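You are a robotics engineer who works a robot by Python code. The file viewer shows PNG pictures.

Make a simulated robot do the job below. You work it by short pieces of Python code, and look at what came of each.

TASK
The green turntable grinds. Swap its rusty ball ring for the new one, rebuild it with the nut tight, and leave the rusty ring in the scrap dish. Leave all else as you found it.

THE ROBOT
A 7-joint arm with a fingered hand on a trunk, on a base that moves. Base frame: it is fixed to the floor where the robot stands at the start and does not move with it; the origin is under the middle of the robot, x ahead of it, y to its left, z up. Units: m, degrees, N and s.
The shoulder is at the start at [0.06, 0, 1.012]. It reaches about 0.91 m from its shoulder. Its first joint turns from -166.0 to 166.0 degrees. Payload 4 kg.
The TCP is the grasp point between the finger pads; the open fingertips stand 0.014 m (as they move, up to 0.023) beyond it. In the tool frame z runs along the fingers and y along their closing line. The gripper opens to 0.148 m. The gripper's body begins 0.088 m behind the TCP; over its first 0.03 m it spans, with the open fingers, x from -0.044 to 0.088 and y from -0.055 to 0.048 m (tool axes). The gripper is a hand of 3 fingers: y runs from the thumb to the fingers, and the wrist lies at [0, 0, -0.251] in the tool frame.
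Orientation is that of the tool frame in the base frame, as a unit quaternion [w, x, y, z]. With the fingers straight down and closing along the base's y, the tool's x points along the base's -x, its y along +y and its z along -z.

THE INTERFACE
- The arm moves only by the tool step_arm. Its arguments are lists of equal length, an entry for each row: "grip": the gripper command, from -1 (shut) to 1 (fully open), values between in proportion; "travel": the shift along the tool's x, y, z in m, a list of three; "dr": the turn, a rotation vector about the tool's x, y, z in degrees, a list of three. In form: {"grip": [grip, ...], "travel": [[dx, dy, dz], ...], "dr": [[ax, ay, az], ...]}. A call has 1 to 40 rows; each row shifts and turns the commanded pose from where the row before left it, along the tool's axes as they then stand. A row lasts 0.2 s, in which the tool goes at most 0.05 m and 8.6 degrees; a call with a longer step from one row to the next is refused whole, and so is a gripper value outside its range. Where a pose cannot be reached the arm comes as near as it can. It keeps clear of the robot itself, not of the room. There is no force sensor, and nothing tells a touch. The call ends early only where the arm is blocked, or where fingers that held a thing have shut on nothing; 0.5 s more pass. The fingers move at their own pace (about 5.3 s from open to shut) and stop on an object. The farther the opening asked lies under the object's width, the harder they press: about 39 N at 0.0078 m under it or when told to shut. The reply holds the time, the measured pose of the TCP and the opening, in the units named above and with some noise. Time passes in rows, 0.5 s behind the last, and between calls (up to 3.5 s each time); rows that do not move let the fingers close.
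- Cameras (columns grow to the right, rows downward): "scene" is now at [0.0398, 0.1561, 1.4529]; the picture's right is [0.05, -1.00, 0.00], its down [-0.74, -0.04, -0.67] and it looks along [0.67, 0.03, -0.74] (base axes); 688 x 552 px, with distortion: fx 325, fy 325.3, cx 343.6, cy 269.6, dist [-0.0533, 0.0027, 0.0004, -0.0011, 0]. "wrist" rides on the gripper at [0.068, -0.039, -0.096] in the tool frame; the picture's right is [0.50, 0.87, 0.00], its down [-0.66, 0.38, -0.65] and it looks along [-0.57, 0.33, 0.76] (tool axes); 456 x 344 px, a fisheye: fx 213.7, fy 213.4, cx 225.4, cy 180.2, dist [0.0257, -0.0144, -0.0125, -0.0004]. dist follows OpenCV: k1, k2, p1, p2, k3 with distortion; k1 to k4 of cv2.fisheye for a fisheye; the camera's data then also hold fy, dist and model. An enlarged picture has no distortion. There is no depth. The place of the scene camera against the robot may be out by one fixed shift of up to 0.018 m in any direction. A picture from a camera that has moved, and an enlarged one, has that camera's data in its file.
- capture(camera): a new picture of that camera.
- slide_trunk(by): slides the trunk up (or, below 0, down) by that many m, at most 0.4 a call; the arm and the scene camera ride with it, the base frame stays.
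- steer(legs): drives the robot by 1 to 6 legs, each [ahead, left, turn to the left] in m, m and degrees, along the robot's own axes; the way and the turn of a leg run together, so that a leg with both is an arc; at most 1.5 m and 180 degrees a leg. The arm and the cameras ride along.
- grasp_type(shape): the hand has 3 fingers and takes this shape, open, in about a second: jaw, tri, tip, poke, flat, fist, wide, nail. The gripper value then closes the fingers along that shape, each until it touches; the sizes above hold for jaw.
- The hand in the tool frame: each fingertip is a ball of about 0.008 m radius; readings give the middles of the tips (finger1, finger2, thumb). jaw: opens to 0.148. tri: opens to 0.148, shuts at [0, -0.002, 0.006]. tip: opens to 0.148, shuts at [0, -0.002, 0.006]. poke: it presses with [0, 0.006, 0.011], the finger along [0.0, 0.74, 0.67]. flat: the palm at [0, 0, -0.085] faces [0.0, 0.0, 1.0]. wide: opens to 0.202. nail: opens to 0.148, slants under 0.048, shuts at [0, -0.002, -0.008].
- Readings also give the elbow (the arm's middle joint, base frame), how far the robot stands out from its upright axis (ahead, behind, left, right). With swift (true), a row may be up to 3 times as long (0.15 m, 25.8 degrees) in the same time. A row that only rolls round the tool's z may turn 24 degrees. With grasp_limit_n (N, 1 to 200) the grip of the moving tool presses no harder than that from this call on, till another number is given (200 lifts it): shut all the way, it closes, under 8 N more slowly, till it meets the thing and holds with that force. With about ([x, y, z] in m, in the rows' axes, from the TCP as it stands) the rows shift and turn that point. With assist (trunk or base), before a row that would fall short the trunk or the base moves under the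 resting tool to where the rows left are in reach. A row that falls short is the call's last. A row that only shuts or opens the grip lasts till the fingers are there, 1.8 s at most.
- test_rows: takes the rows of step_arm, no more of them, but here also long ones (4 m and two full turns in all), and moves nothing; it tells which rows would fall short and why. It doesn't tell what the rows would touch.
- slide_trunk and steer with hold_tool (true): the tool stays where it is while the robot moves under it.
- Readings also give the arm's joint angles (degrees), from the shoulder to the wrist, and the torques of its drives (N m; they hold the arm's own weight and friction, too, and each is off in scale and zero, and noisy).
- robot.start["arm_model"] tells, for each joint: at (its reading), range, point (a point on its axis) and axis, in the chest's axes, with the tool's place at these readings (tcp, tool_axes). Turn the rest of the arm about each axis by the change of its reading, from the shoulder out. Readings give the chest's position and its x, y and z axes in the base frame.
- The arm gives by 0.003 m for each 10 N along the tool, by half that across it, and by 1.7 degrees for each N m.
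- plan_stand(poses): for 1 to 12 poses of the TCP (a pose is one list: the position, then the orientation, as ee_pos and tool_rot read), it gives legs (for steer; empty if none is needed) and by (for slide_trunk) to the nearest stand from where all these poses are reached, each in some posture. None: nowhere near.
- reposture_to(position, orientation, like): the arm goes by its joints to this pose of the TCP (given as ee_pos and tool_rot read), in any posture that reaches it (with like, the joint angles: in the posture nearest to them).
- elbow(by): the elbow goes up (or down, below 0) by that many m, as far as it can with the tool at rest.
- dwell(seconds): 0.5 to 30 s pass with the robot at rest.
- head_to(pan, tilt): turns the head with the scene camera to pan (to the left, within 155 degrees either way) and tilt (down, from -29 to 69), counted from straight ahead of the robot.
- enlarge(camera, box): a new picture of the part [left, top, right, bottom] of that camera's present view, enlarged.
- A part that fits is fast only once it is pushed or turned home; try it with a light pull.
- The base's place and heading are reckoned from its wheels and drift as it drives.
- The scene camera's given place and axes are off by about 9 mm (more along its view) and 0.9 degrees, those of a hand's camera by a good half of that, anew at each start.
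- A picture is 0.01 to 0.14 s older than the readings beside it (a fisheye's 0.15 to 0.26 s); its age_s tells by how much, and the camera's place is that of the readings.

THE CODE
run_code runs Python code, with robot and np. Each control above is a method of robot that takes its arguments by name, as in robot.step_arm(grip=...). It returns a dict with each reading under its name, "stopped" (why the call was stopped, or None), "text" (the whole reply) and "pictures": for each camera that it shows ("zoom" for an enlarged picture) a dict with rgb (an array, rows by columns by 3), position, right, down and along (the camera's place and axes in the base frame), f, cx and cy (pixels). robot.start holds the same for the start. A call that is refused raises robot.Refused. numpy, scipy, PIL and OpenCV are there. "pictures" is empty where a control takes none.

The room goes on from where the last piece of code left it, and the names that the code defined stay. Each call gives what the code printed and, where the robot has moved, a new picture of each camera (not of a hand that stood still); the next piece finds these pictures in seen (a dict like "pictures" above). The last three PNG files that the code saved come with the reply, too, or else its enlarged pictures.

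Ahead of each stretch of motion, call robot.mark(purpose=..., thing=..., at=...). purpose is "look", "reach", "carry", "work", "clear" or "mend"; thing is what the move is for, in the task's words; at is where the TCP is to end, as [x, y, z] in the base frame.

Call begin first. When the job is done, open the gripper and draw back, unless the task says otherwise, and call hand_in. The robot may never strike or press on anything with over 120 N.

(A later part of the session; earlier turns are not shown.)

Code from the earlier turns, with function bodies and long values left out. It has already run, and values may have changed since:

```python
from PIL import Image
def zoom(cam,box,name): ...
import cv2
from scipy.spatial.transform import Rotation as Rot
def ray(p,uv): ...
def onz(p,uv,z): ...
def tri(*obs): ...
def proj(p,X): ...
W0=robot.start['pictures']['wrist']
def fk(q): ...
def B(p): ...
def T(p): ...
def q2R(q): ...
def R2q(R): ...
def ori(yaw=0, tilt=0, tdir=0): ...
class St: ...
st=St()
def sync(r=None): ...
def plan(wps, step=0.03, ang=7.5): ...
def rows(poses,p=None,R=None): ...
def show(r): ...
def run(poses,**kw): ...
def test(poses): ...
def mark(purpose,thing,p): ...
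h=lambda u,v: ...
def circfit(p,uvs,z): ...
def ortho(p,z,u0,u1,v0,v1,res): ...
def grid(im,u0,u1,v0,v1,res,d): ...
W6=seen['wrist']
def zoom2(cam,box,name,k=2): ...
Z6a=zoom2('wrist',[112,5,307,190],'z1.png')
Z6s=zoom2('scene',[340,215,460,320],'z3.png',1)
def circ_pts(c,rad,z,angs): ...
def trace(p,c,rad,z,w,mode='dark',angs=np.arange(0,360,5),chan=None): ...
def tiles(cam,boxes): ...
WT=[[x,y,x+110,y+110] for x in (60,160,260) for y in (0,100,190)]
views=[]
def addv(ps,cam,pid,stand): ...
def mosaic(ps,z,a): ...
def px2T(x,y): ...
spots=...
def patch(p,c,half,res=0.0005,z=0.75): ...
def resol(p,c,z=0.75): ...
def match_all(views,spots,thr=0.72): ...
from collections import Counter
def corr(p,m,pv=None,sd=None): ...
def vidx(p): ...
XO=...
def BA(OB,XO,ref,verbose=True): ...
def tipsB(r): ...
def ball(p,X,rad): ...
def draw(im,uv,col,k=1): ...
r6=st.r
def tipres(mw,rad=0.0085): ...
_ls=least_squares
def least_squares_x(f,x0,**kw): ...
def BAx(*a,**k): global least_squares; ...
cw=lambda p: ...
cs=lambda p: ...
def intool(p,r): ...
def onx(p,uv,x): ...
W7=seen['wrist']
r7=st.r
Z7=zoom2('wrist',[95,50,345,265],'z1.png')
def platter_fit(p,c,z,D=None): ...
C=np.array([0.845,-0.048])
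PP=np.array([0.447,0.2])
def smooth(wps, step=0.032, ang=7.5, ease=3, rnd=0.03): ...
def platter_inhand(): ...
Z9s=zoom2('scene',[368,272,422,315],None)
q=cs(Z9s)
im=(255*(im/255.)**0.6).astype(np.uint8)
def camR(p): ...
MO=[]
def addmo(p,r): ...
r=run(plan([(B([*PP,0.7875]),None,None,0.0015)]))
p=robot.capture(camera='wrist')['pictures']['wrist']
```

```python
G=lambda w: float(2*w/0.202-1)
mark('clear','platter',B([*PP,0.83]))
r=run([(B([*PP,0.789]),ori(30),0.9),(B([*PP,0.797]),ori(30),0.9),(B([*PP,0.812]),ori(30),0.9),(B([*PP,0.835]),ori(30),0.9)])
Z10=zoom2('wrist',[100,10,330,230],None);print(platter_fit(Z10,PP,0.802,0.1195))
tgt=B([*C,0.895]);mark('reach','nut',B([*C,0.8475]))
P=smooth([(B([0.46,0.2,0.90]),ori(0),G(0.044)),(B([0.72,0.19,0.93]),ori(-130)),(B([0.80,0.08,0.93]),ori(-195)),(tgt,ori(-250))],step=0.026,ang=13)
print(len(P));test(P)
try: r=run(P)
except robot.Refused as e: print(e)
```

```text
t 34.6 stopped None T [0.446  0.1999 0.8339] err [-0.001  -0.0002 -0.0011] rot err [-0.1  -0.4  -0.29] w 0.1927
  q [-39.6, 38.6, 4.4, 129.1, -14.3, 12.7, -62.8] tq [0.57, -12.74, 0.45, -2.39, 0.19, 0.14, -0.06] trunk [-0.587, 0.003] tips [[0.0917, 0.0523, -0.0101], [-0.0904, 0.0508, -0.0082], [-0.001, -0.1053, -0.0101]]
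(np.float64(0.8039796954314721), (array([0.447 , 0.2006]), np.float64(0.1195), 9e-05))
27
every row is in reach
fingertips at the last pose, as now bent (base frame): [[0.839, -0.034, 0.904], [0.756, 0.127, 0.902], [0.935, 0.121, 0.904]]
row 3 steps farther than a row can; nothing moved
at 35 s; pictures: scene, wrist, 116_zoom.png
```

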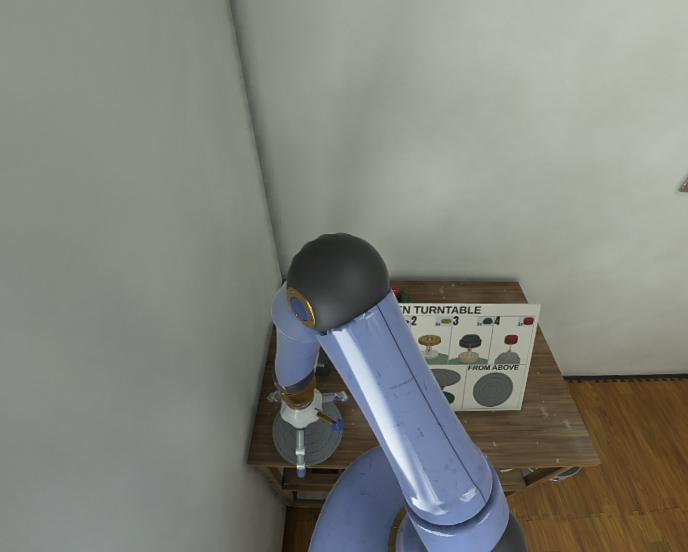

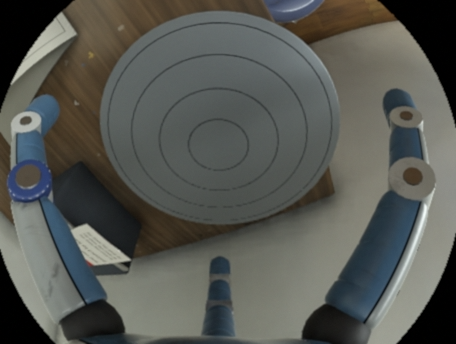

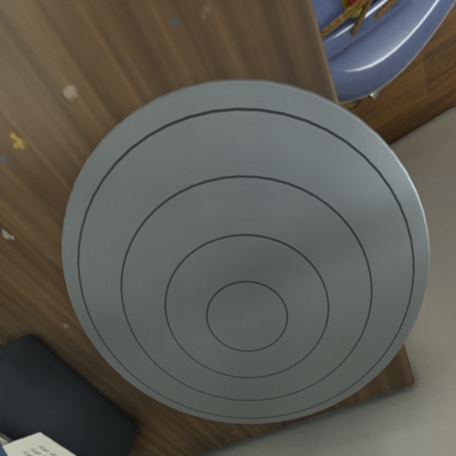

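```python
T10=tiles('wrist',[[50,0,160,110],[130,0,240,110],[230,130,340,240],[110,170,220,280]]);r10=st.r
P=smooth([(B([0.46,0.2,0.90]),ori(0),G(0.044)),(B([0.72,0.19,0.93]),ori(-130)),(B([0.80,0.08,0.93]),ori(-195)),(tgt,ori(-250))],step=0.026,ang=8.3)
print(len(P));r=run(P);r11=r
Z11=zoom2('wrist',[170,55,280,165],'z1.png');T11=tiles('wrist',WT)
```

```text
37
t 42.4 stopped None T [ 0.8444 -0.0483  0.8941] err [-0.0005 -0.0003 -0.0009] rot err [-0.04  0.16  0.15] w 0.0447
  q [-12.1, 77.8, -46.5, 37.3, 46.9, 76.2, 145.1] tq [-0.16, -22.11, -3.36, -4.22, 0.18, -0.06, -0.04] trunk [-0.587, 0.003] tips [[0.0268, 0.0143, 0.0061], [-0.0262, 0.0149, 0.0059], [-0.0002, -0.0294, 0.0061]]
at 42 s; pictures: scene, wrist, z1.png
```

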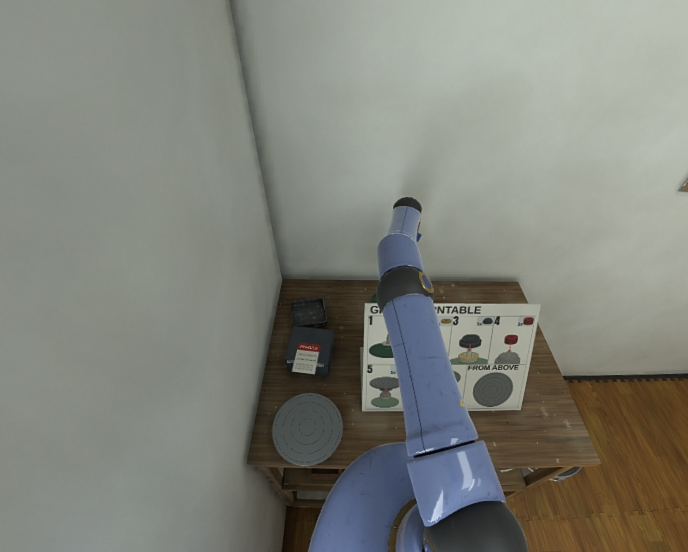

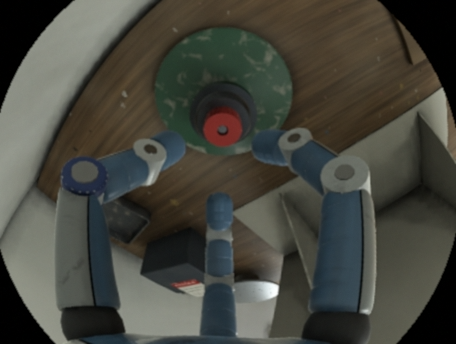

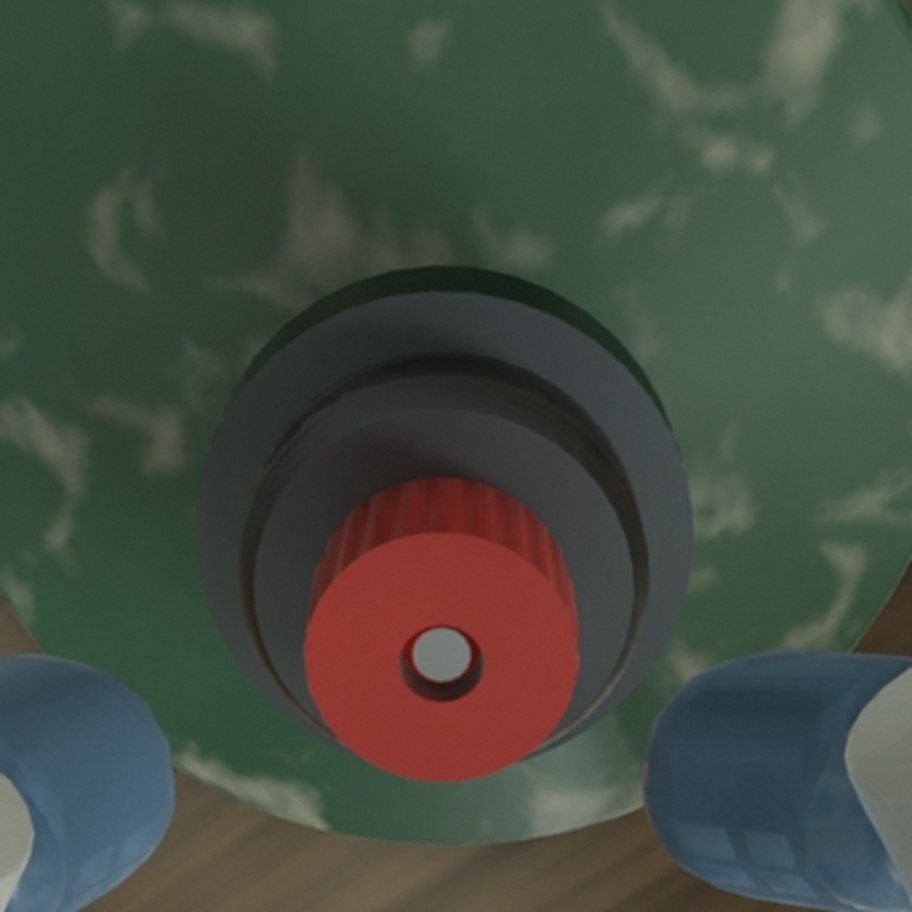

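```python
addv(T10+[Z10],'w','w10',2);addv(T11+[Z11],'w','w11',2);addv([Z7],'w','w7',2);addv([Z6s],'s','s6',2);addv([Z9s],'s','s9',2)
def pc_px(p,c,z):
    zz,f=platter_fit(p,c,z,0.1195);return proj(cw(p),B([*f[0],zz]))[0]
XO=[o for o in XO if not(o[0]=='pc' and (o[1] is Z6a))]+[('pc',Z6a,pc_px(Z6a,C,0.862)),('pc',Z7,pc_px(Z7,C,0.862)),('pc',Z6s,(316,374))]
nf=circfit(cw(Z11),[h(304,657),h(578,655),h(441,532),h(443,782)],0.847)
XO+=[('nut',Z11,proj(cw(Z11),B([*nf[0],0.847]))[0]),('nut',Z9s,h(670,463))]
OB=match_all(views,spots);print(Counter(views[o[1]][2] for o in OB))
cal=BAx(OB,XO,2)
def clear(r):
    q=r['joint angles'];t,R,pts=fk(q);A=np.array(r['chest axes']).T;P_=np.array([T(A@x+r['chest position']) for x in pts])
    seg=np.linspace(P_[4]+(P_[4]-P_[5])*0.47,P_[5],60)
    d=np.sqrt((seg[:,0]-0.648)**2+(seg[:,2]-1.024)**2+np.maximum(0,np.maximum(seg[:,1]-0.066,-0.358-seg[:,1]))**2)
    return round(float(d.min()-0.04),3)
print('clear',clear(st.r))
q=cw(Z11)
for nm,pts,zs in (('nut top',[(304,657),(578,655),(441,532),(443,782)],(0.845,0.848)),('nut bot',[(317,562),(443,477),(568,565),(380,497),(510,497)],(0.831,0.834)),('flange',[(197,520),(694,520),(445,290),(300,330),(590,330)],(0.816,0.819)),('flange bot',[(445,265),(250,365),(640,368),(340,291),(550,291)],(0.806,0.809)),('stud',[(411,654),(472,654),(442,627),(442,683)],(0.843,0.846))):
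    for z in zs: print(nm,z,circfit(q,[h(*u) for u in pts],z))
```

```text
Counter({'s3': 25, 's6': 22, 's4': 20, 'w5': 17, 'w3': 16, 'w6': 11, 'w4': 9, 'w0': 6, 'w11': 4, 'w10': 1})
wrist [0.0041 0.0002 0.0051] [0.2115 0.3033 0.0985] +- [0.0006 0.0005 0.0005] [0.0893 0.1096 0.1067]
scene [-0.0017 -0.0104 -0.018 ] [-0.3908  0.3299 -0.035 ]
stands [0, 1] [[ 0.      0.002  -0.0019]
 [-0.0001  0.0017 -0.0036]] zt 0.757734152021727 0.0008836803621926515
{'TL': array([0.6505, 0.0633, 1.0224]), 'TR': array([ 0.6441, -0.3566,  1.0233]), 'bx': array([0.7044, 0.1405, 0.8299]), 'nut': array([ 0.8449, -0.0497,  0.8445]), 'pc': array([ 0.8456, -0.0491,  0.8615])}
res [0.3084 0.5643 2.0449]
{'s3': (array([-0.1, -0. ,  0.2]), array([-0.04, -0.02,  0.  ])), 's4': (array([ 0.1, -0. , -0.1]), array([-0.01,  0.03,  0.06])), 's6': (array([0. , 0.2, 0. ]), array([ 0.06,  0.  , -0.05])), 's9': (array([-0. , -0.1, -0. ]), array([-0.02,  0.01, -0.02])), 'w0': (array([0. , 0.3, 0.1]), array([ 0.07, -0.01, -0.01])), 'w10': (array([-0.5, -0.1, -0.3]), array([-0.  ,  0.04, -0.01])), 'w11': (array([-0.2,  1. ,  0.5]), array([ 0.12, -0.05,  0.11])), 'w3': (array([ 0.1, -0.2,  0.1]), array([-0.01, -0.01, -0.02])), 'w4': (array([0.7, 0.1, 0.3]), array([ 0.08, -0.11, -0.05])), 'w5': (array([-0.8,  0. ,  0.2]), array([-0.09,  0.2 , -0.03])), 'w6': (array([ 0.2, -0.5, -0.7]), array([-0.13, -0.08, -0.03])), 'w7': (array([ 0.5, -0.7, -0.4]), array([-0.03, -0.01, -0.02]))}
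clear 0.126
nut top 0.845 (array([ 0.8453, -0.0513]), np.float64(0.028), 0.0)
nut top 0.848 (array([ 0.8465, -0.0523]), np.float64(0.0274), 0.0)
nut bot 0.831 (array([ 0.8447, -0.0509]), np.float64(0.0289), 0.00017)
nut bot 0.834 (array([ 0.8458, -0.0519]), np.float64(0.0283), 0.00017)
flange 0.816 (array([ 0.8444, -0.0511]), np.float64(0.058), 0.00017)
flange 0.819 (array([ 0.8454, -0.052 ]), np.float64(0.057), 0.00016)
flange bot 0.806 (array([ 0.8443, -0.0509]), np.float64(0.0575), 8e-05)
flange bot 0.809 (array([ 0.8452, -0.0517]), np.float64(0.0565), 8e-05)
stud 0.843 (array([ 0.8453, -0.0513]), np.float64(0.0063), 1e-05)
stud 0.846 (array([ 0.8465, -0.0523]), np.float64(0.0062), 1e-05)
at 42 s; pictures: none, as the robot has not moved
```

```python
MP=np.array([0.06755,-0.039,-0.096]);el=np.arctan2(0.756,0.6546)
al=np.array([-0.866025*np.cos(el),0.5*np.cos(el),np.sin(el)]);rt=np.array([0.5,0.866025,0]);MR=Rot.from_matrix(np.c_[rt,np.cross(al,rt),al])
def toolc(p):
    R=camR(p)*MR.inv();return p['position']-R.apply(MP),R
for p,r_ in ((W0,robot.start),(W6,r6),(W7,r7),(Z10,r10),(Z11,r11)):
    t,R=toolc(p);print(T(t),T(r_['ee_pos']),(R*q2R(r_['tool_rot']).inv()).as_rotvec(degrees=True))
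print(T(st.p),(toolc(Z11)[1]*st.R.inv()).as_rotvec(degrees=True))
C=np.array([0.8452,-0.0505]);ZN=0.8465
r=run(plan([(B([*C,0.862]),None,G(0.042),0.013),(B([*C,ZN]),None,None,0.008)]));print('clear',clear(r))
NB=[165,100,275,210]
Z12=zoom2('wrist',NB,'z1.png');print(T(toolc(Z12)[0]))
```

```text
[ 0.2539 -0.2343  0.9936] [ 0.2531 -0.2343  0.9933] [-0.0682  0.0016  0.0128]
[ 0.8346 -0.0432  0.9602] [ 0.8336 -0.0422  0.9604] [-0.0552 -0.0916 -0.1596]
[ 0.8463 -0.0473  0.8483] [ 0.8464 -0.0472  0.8476] [-0.0029  0.0589 -0.0699]
[0.4474 0.2002 0.8332] [0.446  0.1999 0.8339] [-0.067   0.2277  0.0374]
[ 0.8462 -0.048   0.8934] [ 0.8444 -0.0483  0.8941] [ 0.1184  0.0241 -0.0331]
[ 0.845 -0.048  0.895] [0.0791 0.1813 0.1165]
t 43.9 stopped None T [ 0.845  -0.0493  0.8465] err [-0.0004  0.0012  0.    ] rot err [0.06 0.1  0.31] w 0.0418
  q [-10.9, 82.6, -45.0, 35.1, 47.3, 72.7, 145.5] tq [-0.25, -22.09, -3.2, -3.83, 0.16, -0.09, -0.05] trunk [-0.587, 0.003] tips [[0.0248, 0.0141, 0.0063], [-0.0249, 0.0142, 0.0064], [0.0001, -0.0286, 0.0051]]
clear 0.09
[ 0.8467 -0.05    0.8453]
at 44 s; pictures: scene, wrist, z1.png
```

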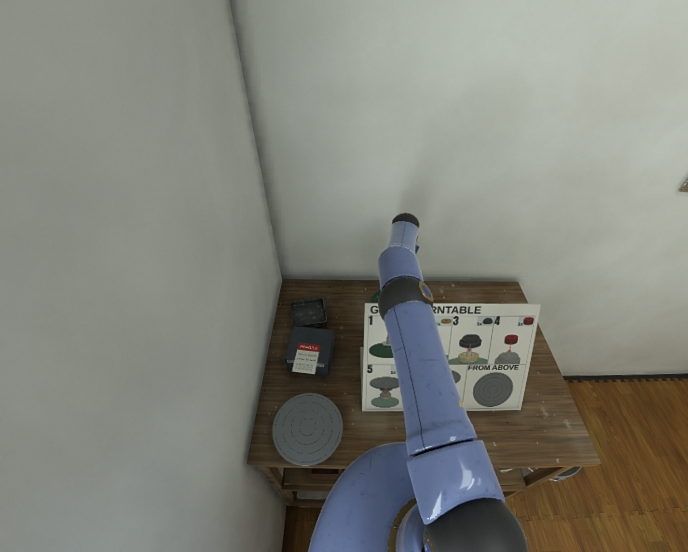

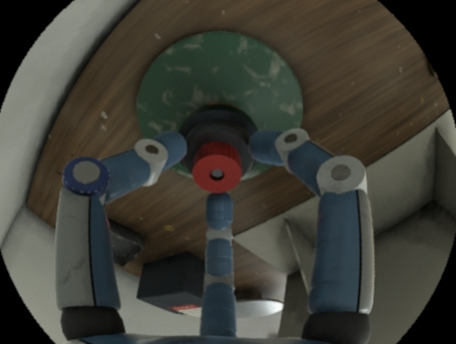

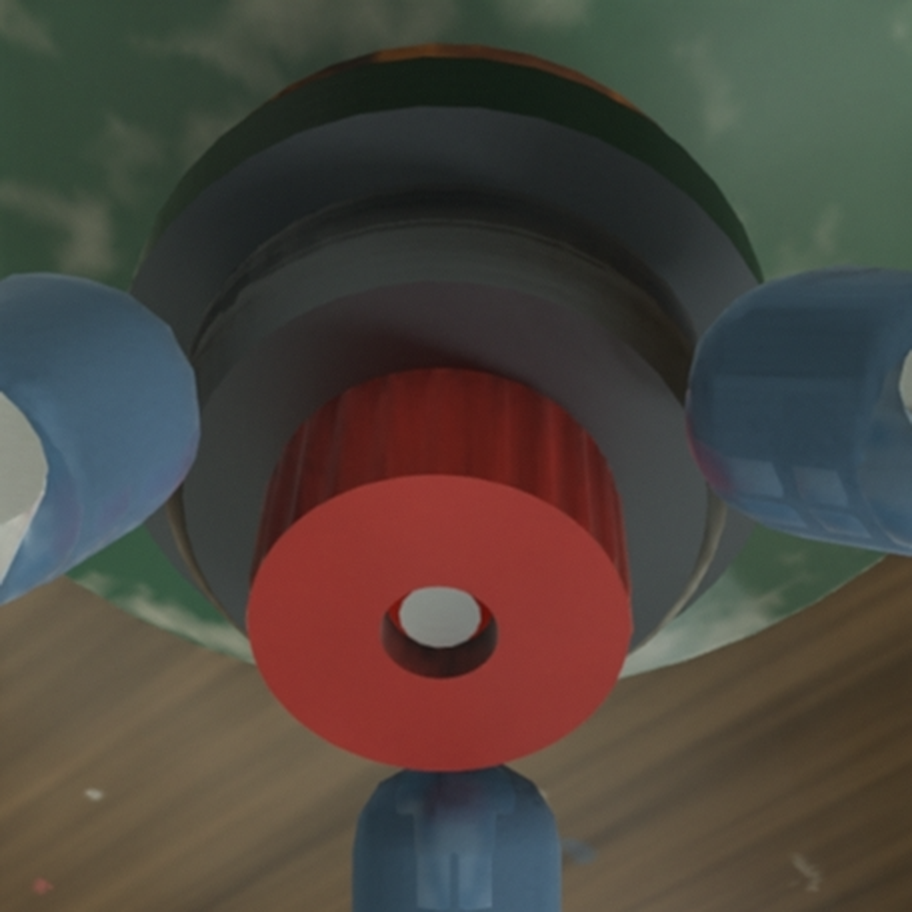

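```python
def fitD(q,uv,D,z0):
    rays=np.array([ray(q,u)[1] for u in uv]);o=q['position']
    def f(x):
        X=o+rays*((x[2]-o[2])/rays[:,2])[:,None];return np.linalg.norm(X-x,axis=1)-D/2
    c=circfit(q,uv,z0)[0]
    s=_ls(f,B([*c,z0]),loss='cauchy',f_scale=1e-4,x_scale=1e-3)
    return T(s.x),round(float(np.median(abs(s.fun))*1000),3)
def nutfit(p,guess=None):
    q=cw(p);im=cv2.GaussianBlur(p['rgb'],(0,0),1).astype(float);red=im[...,0]-(im[...,1]+im[...,2])/2
    m=(red>30)&(im[...,0]>0.85*np.percentile(im[...,0][red>30],80))
    m=cv2.morphologyEx(m.astype(np.uint8),cv2.MORPH_OPEN,np.ones((7,7)))
    cn=max(cv2.findContours(m,cv2.RETR_EXTERNAL,cv2.CHAIN_APPROX_NONE)[0],key=cv2.contourArea)[::6,0].astype(float)
    c,e=fitD(q,cn,0.028,T(toolc(p)[0])[2]-0.01)
    for w in (0.0012,0.0006):
        uv=trace(q,c[:2],0.014,c[2],w,'fall',chan=[1,0,0]);c,e=fitD(q,uv,0.028,c[2])
    return c,c-T(toolc(p)[0]),e
print(nutfit(Z11),nutfit(Z12))
q=cw(Z12);c=nutfit(Z12)[0]
for nm,pts in (('stud',[(400,616),(481,616),(441,648)]),('nut bot',[(445,367),(300,420),(590,420)]),('flange',[(447,105),(200,205),(690,200)]),('flange bot',[(447,56),(280,97),(640,112)])):
    zs=np.arange(0.79,0.85,0.0005);d=[np.linalg.norm(circfit(q,[h(*u) for u in pts],z)[0]-c[:2]) for z in zs];z=zs[np.argmin(d)];print(nm,z,circfit(q,[h(*u) for u in pts],z))
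ZB12=zoom2('wrist',[125,20,315,190],None)
```

```text
(array([ 0.8452, -0.0512,  0.8448]), array([-0.0009, -0.0032, -0.0486]), 0.026) (array([ 0.845 , -0.0486,  0.8441]), array([-0.0017,  0.0014, -0.0012]), 0.027)
stud 0.8419999999999943 (array([ 0.8449, -0.0487]), np.float64(0.006), 0.0)
nut bot 0.8319999999999954 (array([ 0.8447, -0.0489]), np.float64(0.0304), 0.0)
flange 0.8144999999999973 (array([ 0.8446, -0.0489]), np.float64(0.0554), 0.0)
flange bot 0.8074999999999981 (array([ 0.8446, -0.0489]), np.float64(0.0576), 0.0)
at 44 s; pictures: 139_zoom.png
```

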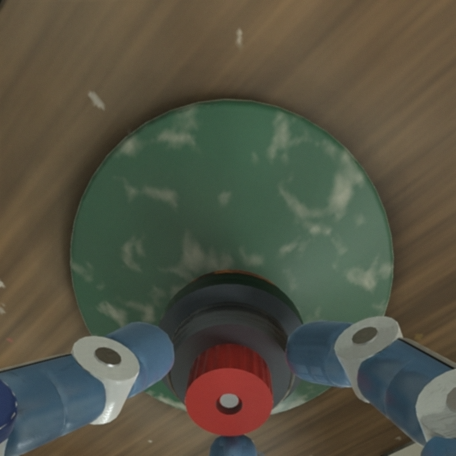

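```python
C=np.array([0.8437,-0.0495])
r=run([(B([*C,ZN]),st.R,G(0.036)),(B([*C,ZN]),st.R,-1)],grasp_limit_n=35)
Z13=zoom2('wrist',NB,'z1.png');print(nutfit(Z13))
def roll(y0,y1,z0,z1,g,dmax=20,c=None):
    c=C if c is None else c
    n=int(np.ceil(abs(y1-y0)/dmax));return [(B([*c,z0+(z1-z0)*i/n]),ori(y0+(y1-y0)*i/n),g) for i in range(1,n+1)]
mark('work','nut',B([*C,ZN]))
r=run(roll(-250,-200,ZN,ZN,-1,7));print('clear',clear(r))
Z14=zoom2('wrist',NB,'z2.png');print(nutfit(Z14))
ZB14=zoom2('wrist',[125,20,315,190],None)
ab=(0.745,0.945,-0.15,0.05,0.0004)
Image.fromarray(np.hstack([grid(ortho(cw(z),0.772,*ab),*ab,0.05) for z in (ZB12,ZB14)])).save('z3.png')
```

```text
t 45.7 stopped None T [ 0.8443 -0.0494  0.8469] err [0.0005 0.0002 0.0004] rot err [0.06 0.1  0.15] w 0.03
  q [-11.6, 81.9, -44.9, 37.1, 47.4, 71.9, 144.9] tq [-0.22, -23.75, -3.42, -4.38, 0.1, 0.62, -0.1] trunk [-0.587, 0.003] tips [[0.0162, 0.0091, 0.0038], [-0.015, 0.0082, 0.0034], [0.0007, -0.0193, 0.0035]]
(array([ 0.8441, -0.0501,  0.8456]), array([-0.0006,  0.    , -0.0002]), 0.091)
t 47.7 stopped None T [ 0.8386 -0.048   0.8466] err [-0.0053  0.0007  0.0001] rot err [-0.23  0.02  0.31] w 0.0294
  q [-11.4, 81.0, -41.7, 38.4, 43.9, 70.6, 95.3] tq [0.74, -27.19, -4.69, -7.74, 0.56, -3.05, -0.08] trunk [-0.587, 0.003] tips [[0.0231, 0.0045, 0.0046], [-0.0059, 0.0109, 0.0008], [-0.0001, -0.0179, 0.0032]]
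clear 0.094
(array([ 0.8382, -0.0513,  0.836 ]), array([-0.0022, -0.0044, -0.0099]), 0.311)
at 48 s; pictures: scene, wrist, z1.png, z2.png, z3.png
```

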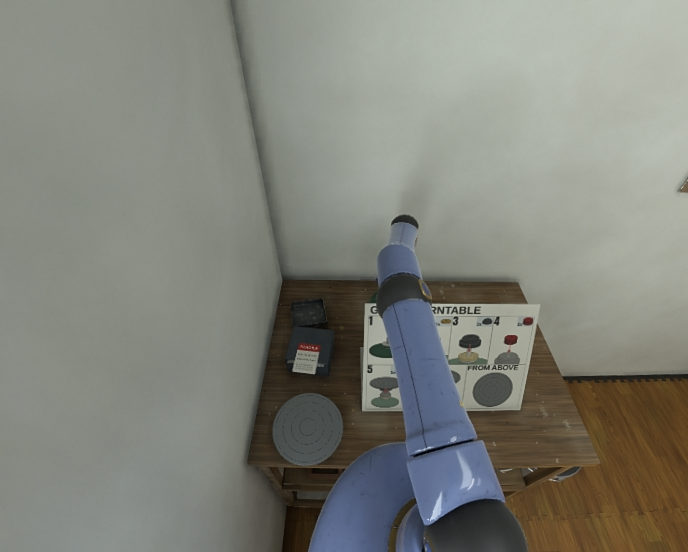

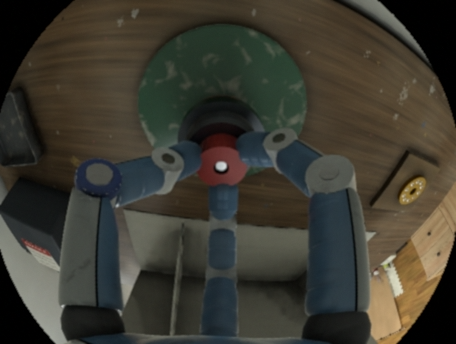

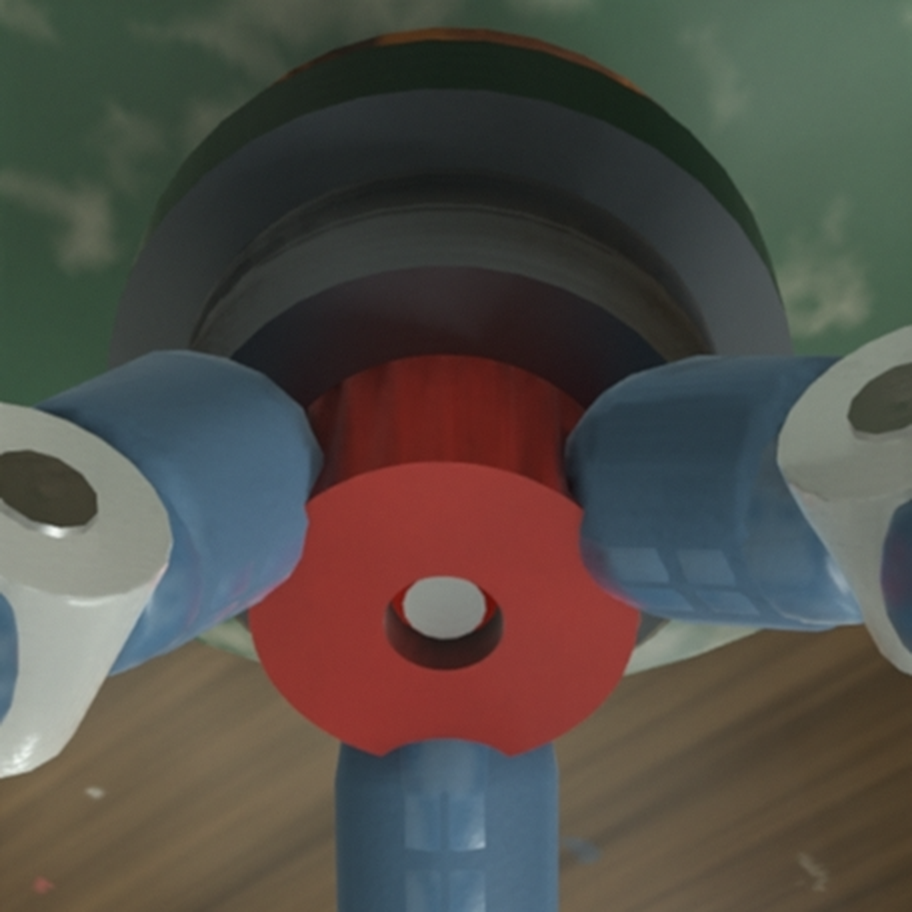

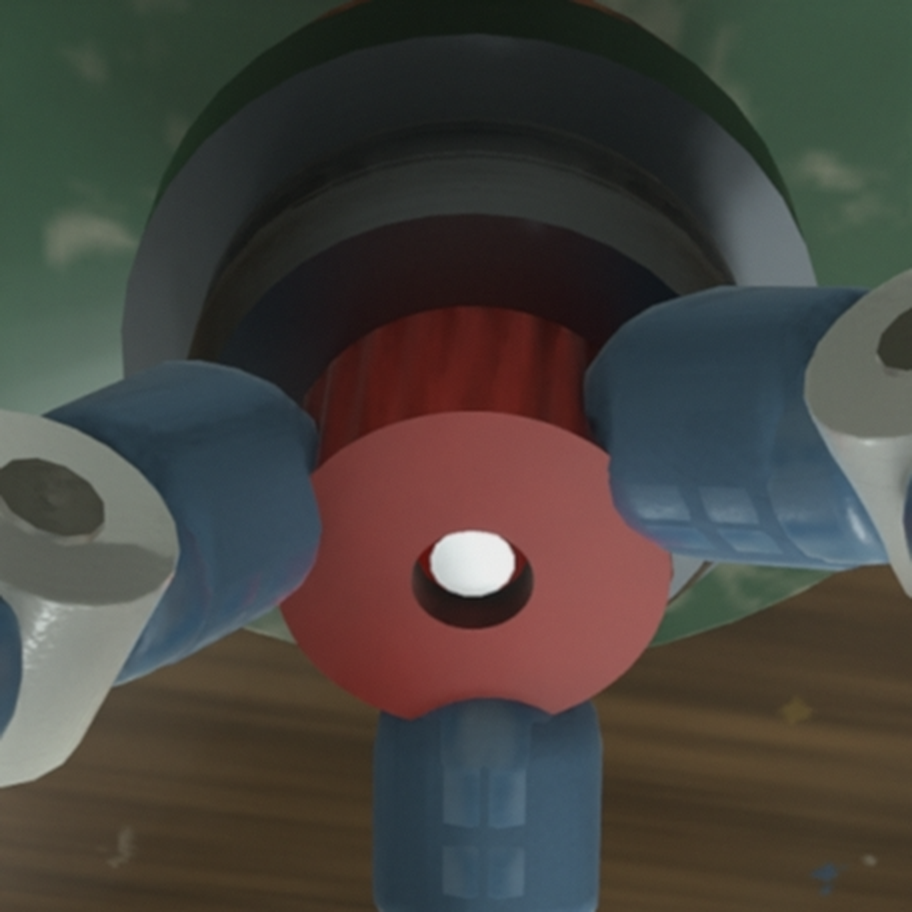

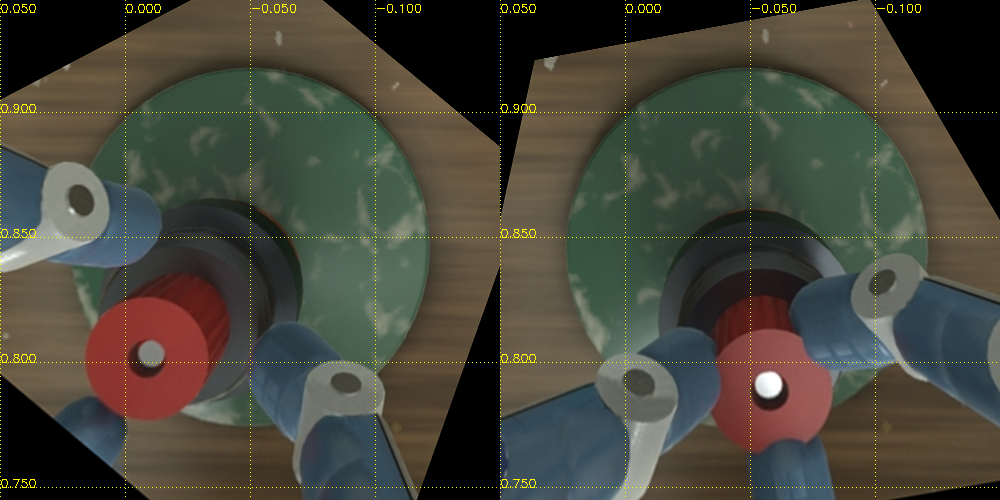

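```python
r=run(roll(-200,-190,ZN,ZN,-1,4)+roll(-190,-130,ZN,ZN+0.0005,-1,12),grasp_limit_n=10);print('clear',clear(r))
Z15=zoom2('wrist',NB,'z1.png')
```

```text
t 50.0 stopped None T [ 0.8412 -0.0472  0.8486] err [-0.0028  0.0019  0.0016] rot err [ 0.31 -0.09  0.21] w 0.0107
  q [-9.3, 79.2, -34.4, 37.9, 36.6, 69.5, 27.1] tq [2.12, -22.06, -4.11, -5.84, -0.28, -1.76, 0.03] trunk [-0.587, 0.003] tips [[0.0084, -0.0034, 0.0041], [-0.0115, 0.0011, 0.0037], [-0.0002, -0.0114, 0.0039]]
clear 0.099
at 51 s; pictures: scene, wrist, z1.png
```

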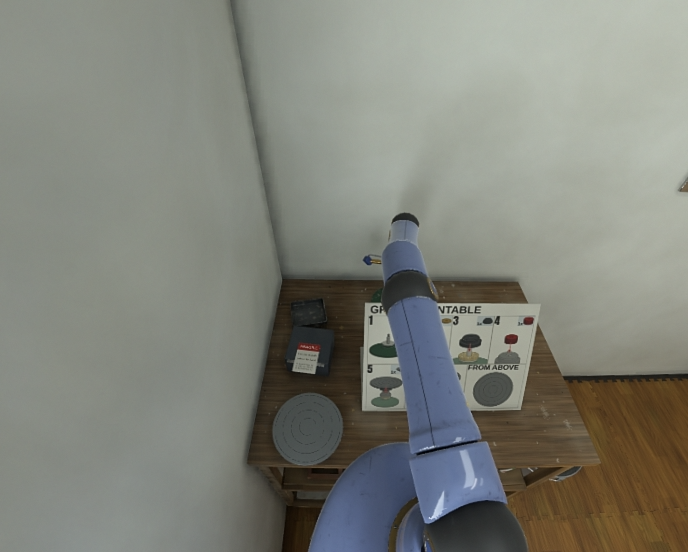

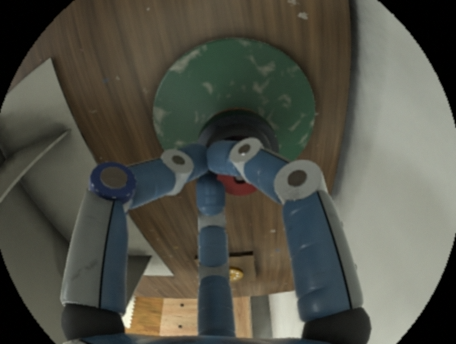

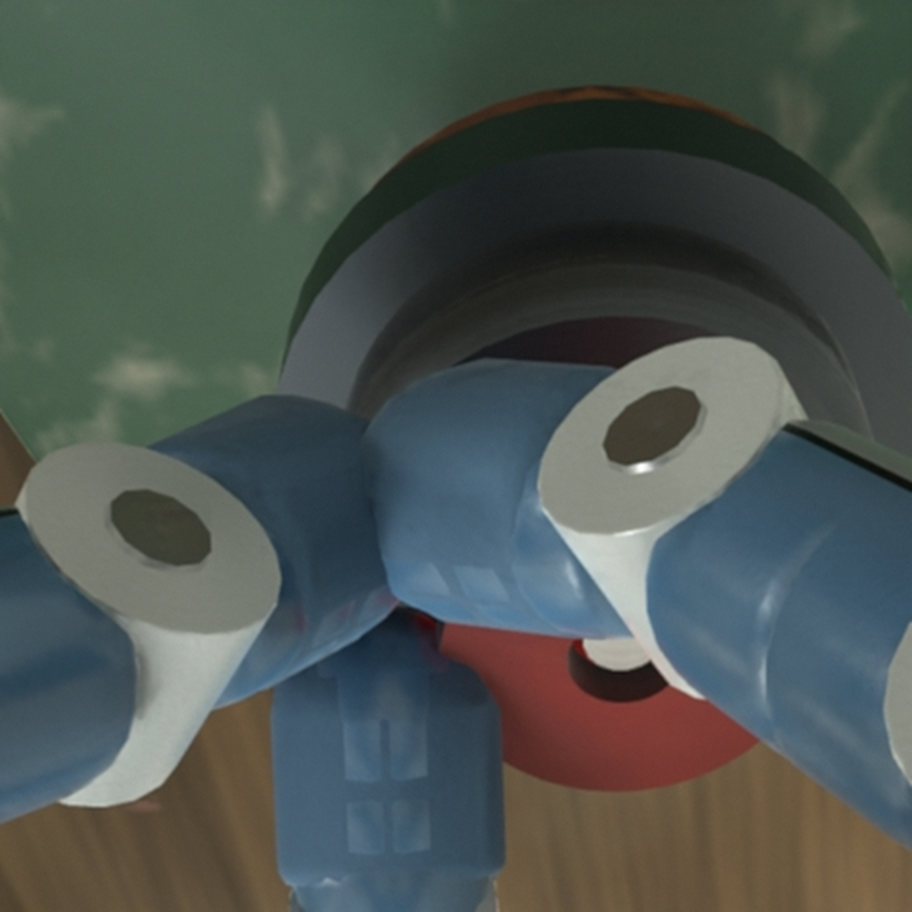

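```python
mark('mend','nut',B([C[0]-0.004,C[1]+0.003,0.872]))
r=run([(B([C[0]-0.004,C[1]+0.003,0.849]),st.R,G(0.012)),(B([C[0]-0.008,C[1]+0.007,0.855]),st.R,G(0.012)),(B([C[0]-0.008,C[1]+0.007,0.865]),st.R,G(0.012)),(B([C[0]-0.004,C[1]+0.003,0.872]),st.R,G(0.012)),(B([C[0]-0.004,C[1]+0.003,0.872]),st.R,G(0.042))])
Z16=zoom2('wrist',[165,80,285,200],'z1.png');print(nutfit(Z16))
ZB16=zoom2('wrist',[125,20,325,190],None)
Image.fromarray(np.hstack([grid(ortho(cw(z),0.772,*ab),*ab,0.05) for z in (ZB12,ZB16)])).save('z3.png')
```

```text
t 53.2 stopped None T [ 0.838  -0.0462  0.8709] err [-0.0017  0.     -0.0011] rot err [ 0.11 -0.2   0.05] w 0.0418
  q [-10.5, 75.6, -34.5, 41.5, 35.9, 69.8, 26.8] tq [0.68, -21.22, -2.94, -5.04, 0.18, 0.15, 0.03] trunk [-0.587, 0.003] tips [[0.0245, 0.0135, 0.0055], [-0.0247, 0.0148, 0.0063], [-0.0002, -0.0297, 0.0057]]
(array([ 0.8553, -0.0546,  0.8466]), array([ 0.015 , -0.01  , -0.0259]), 0.065)
at 53 s; pictures: scene, wrist, z1.png, z3.png
```

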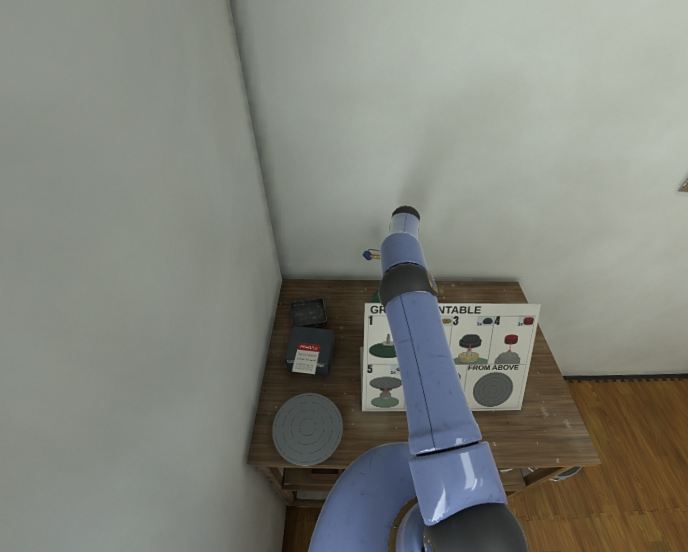

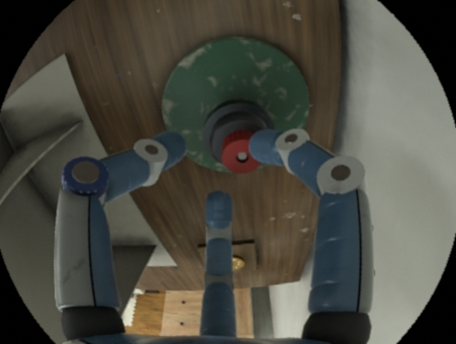

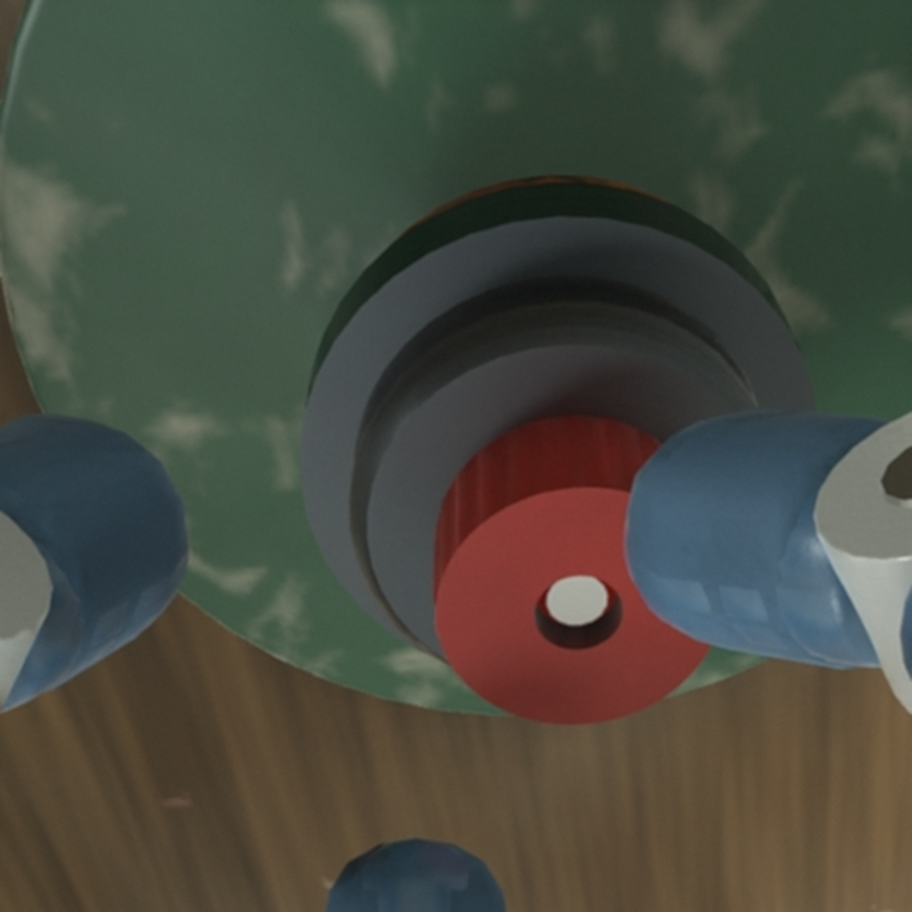

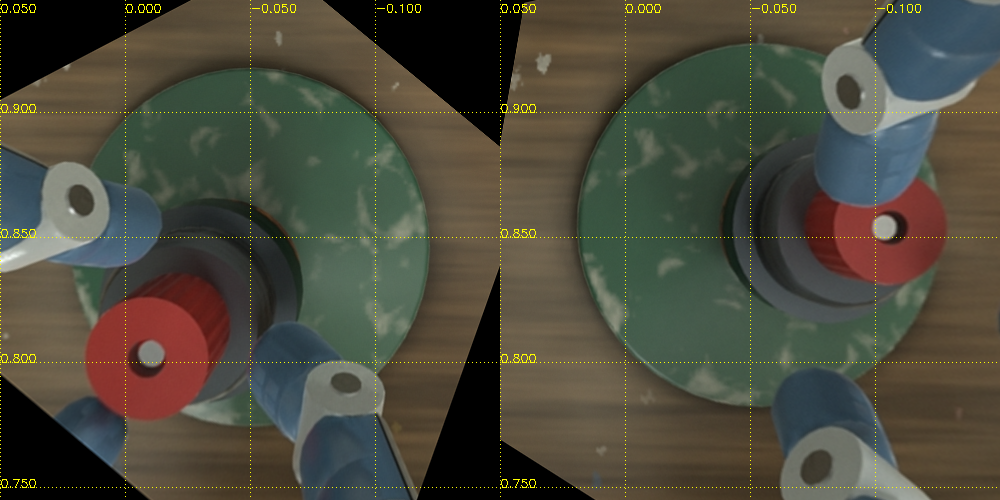

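```python
def stud_depth(p,c):
    q=cw(p);im=p['rgb'].astype(float)
    m=np.zeros(im.shape[:2],np.uint8);cv2.fillPoly(m,[np.round(proj(q,circ_pts(c[:2],0.004,c[2],np.arange(0,360,10)))).astype(np.int32)],1)
    g=cv2.GaussianBlur(im[...,1],(0,0),0.8)*m;b=g>0.6*np.percentile(g[m>0],90)
    ys,xs=np.nonzero(b);yb=ys.max()+0.5;xb=xs[ys>=ys.max()-1].mean()
    zs=c[2]-np.arange(0,0.015,0.00005);d=np.array([T(onz(q,(xb,yb),z))[:2]-c[:2] for z in zs])
    dirn=c[:2]-T(q['position'])[:2];dirn/=np.linalg.norm(dirn)
    return round(float(c[2]-zs[np.argmin(abs(d@dirn-0.003))]),5)
print([stud_depth(z,nutfit(z)[0]) for z in (Z11,Z12,Z16)])
C1=np.array([0.8542,-0.0555])
mark('mend','green turntable',B([0.842,-0.049,ZN]))
P=plan([(B([*C1,0.863]),ori(-165),G(0.042),0.01),(B([*C1,ZN+0.0005]),ori(-175),None,0.007)])
test(P);r=run(P,grasp_limit_n=8)
Z17=zoom2('wrist',NB,'z1.png');print(nutfit(Z17),stud_depth(Z17,nutfit(Z17)[0]),clear(r))
```

```text
[0.00195, 0.0021, 0.00245]
every row is in reach
fingertips at the last pose, as now bent (base frame): [[0.881, 0.058, 0.841], [0.832, 0.047, 0.841], [0.847, 0.094, 0.841]]
t 55.3 stopped None T [ 0.854  -0.054   0.8467] err [-0.0004  0.0015 -0.0003] rot err [-0.11 -0.01 -0.01] w 0.0418
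  q [-5.9, 85.3, -38.3, 24.6, 39.5, 75.4, 75.6] tq [0.06, -22.88, -2.27, -4.55, 0.22, -0.06, -0.02] trunk [-0.587, 0.003] tips [[0.0245, 0.0135, 0.0055], [-0.0247, 0.0148, 0.0063], [-0.0002, -0.0297, 0.0057]]
(array([ 0.854 , -0.0569,  0.8429]), array([-0.0014, -0.0019, -0.0027]), 0.017) 0.00255 0.083
at 55 s; pictures: scene, wrist, z1.png
```

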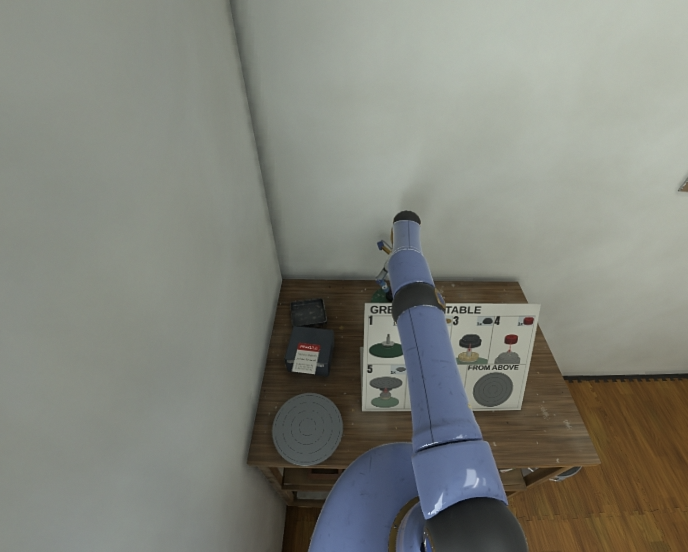

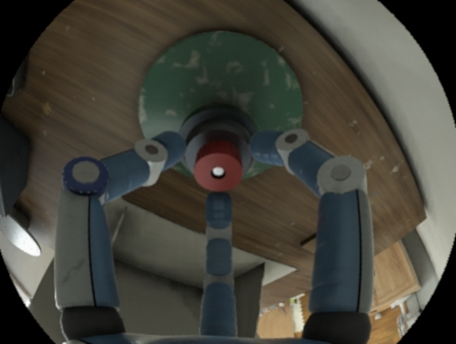

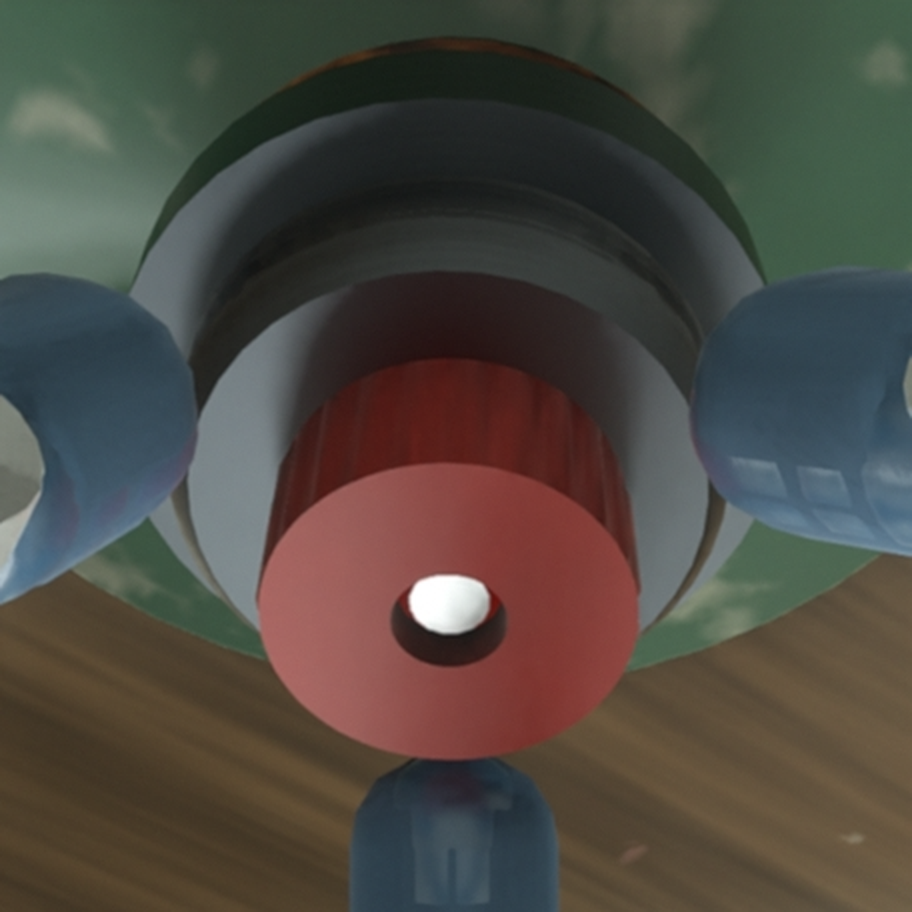

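```python
C1=C1+[-0.0012,-0.0015]
r=run([(B([*C1,0.8462]),st.R,G(0.034)),(B([*C1,0.8462]),st.R,G(0.025))],grasp_limit_n=10)
Z18=zoom2('wrist',NB,'z1.png');print(nutfit(Z18))
C2=np.array([0.838,-0.050])
r=run(plan([(B([*C2,0.8465]),None,None,0.003)]))
Z19=zoom2('wrist',NB,'z2.png');print(nutfit(Z19))
```

```text
t 56.8 stopped None T [ 0.8534 -0.0568  0.845 ] err [ 0.0004  0.0002 -0.0012] rot err [-0.1  -0.13  0.11] w 0.0281
  q [-6.3, 84.6, -38.2, 26.5, 39.5, 74.6, 74.8] tq [0.67, -22.37, -2.57, -4.49, 0.04, 0.17, -0.03] trunk [-0.587, 0.003] tips [[0.0168, 0.0099, 0.005], [-0.0159, 0.0092, 0.0053], [0.0005, -0.0213, 0.0052]]
(array([ 0.8537, -0.0566,  0.8439]), array([-0.0004,  0.0001, -0.0003]), 0.019)
t 58.5 stopped None T [ 0.8411 -0.0515  0.8462] err [ 0.0033 -0.0011 -0.0003] rot err [-0.16 -0.6  -0.13] w 0.0261
  q [-10.9, 78.8, -37.7, 40.7, 39.8, 68.2, 70.7] tq [-2.95, -18.57, -0.66, -2.04, 0.62, 2.9, 0.04] trunk [-0.587, 0.003] tips [[0.0208, 0.0126, 0.0072], [-0.0137, 0.009, 0.0038], [-0.0001, -0.018, 0.0046]]
(array([ 0.8473, -0.053 ,  0.845 ]), array([ 0.0045, -0.0019, -0.0011]), 0.016)
at 58 s; pictures: scene, wrist, z1.png, z2.png
```

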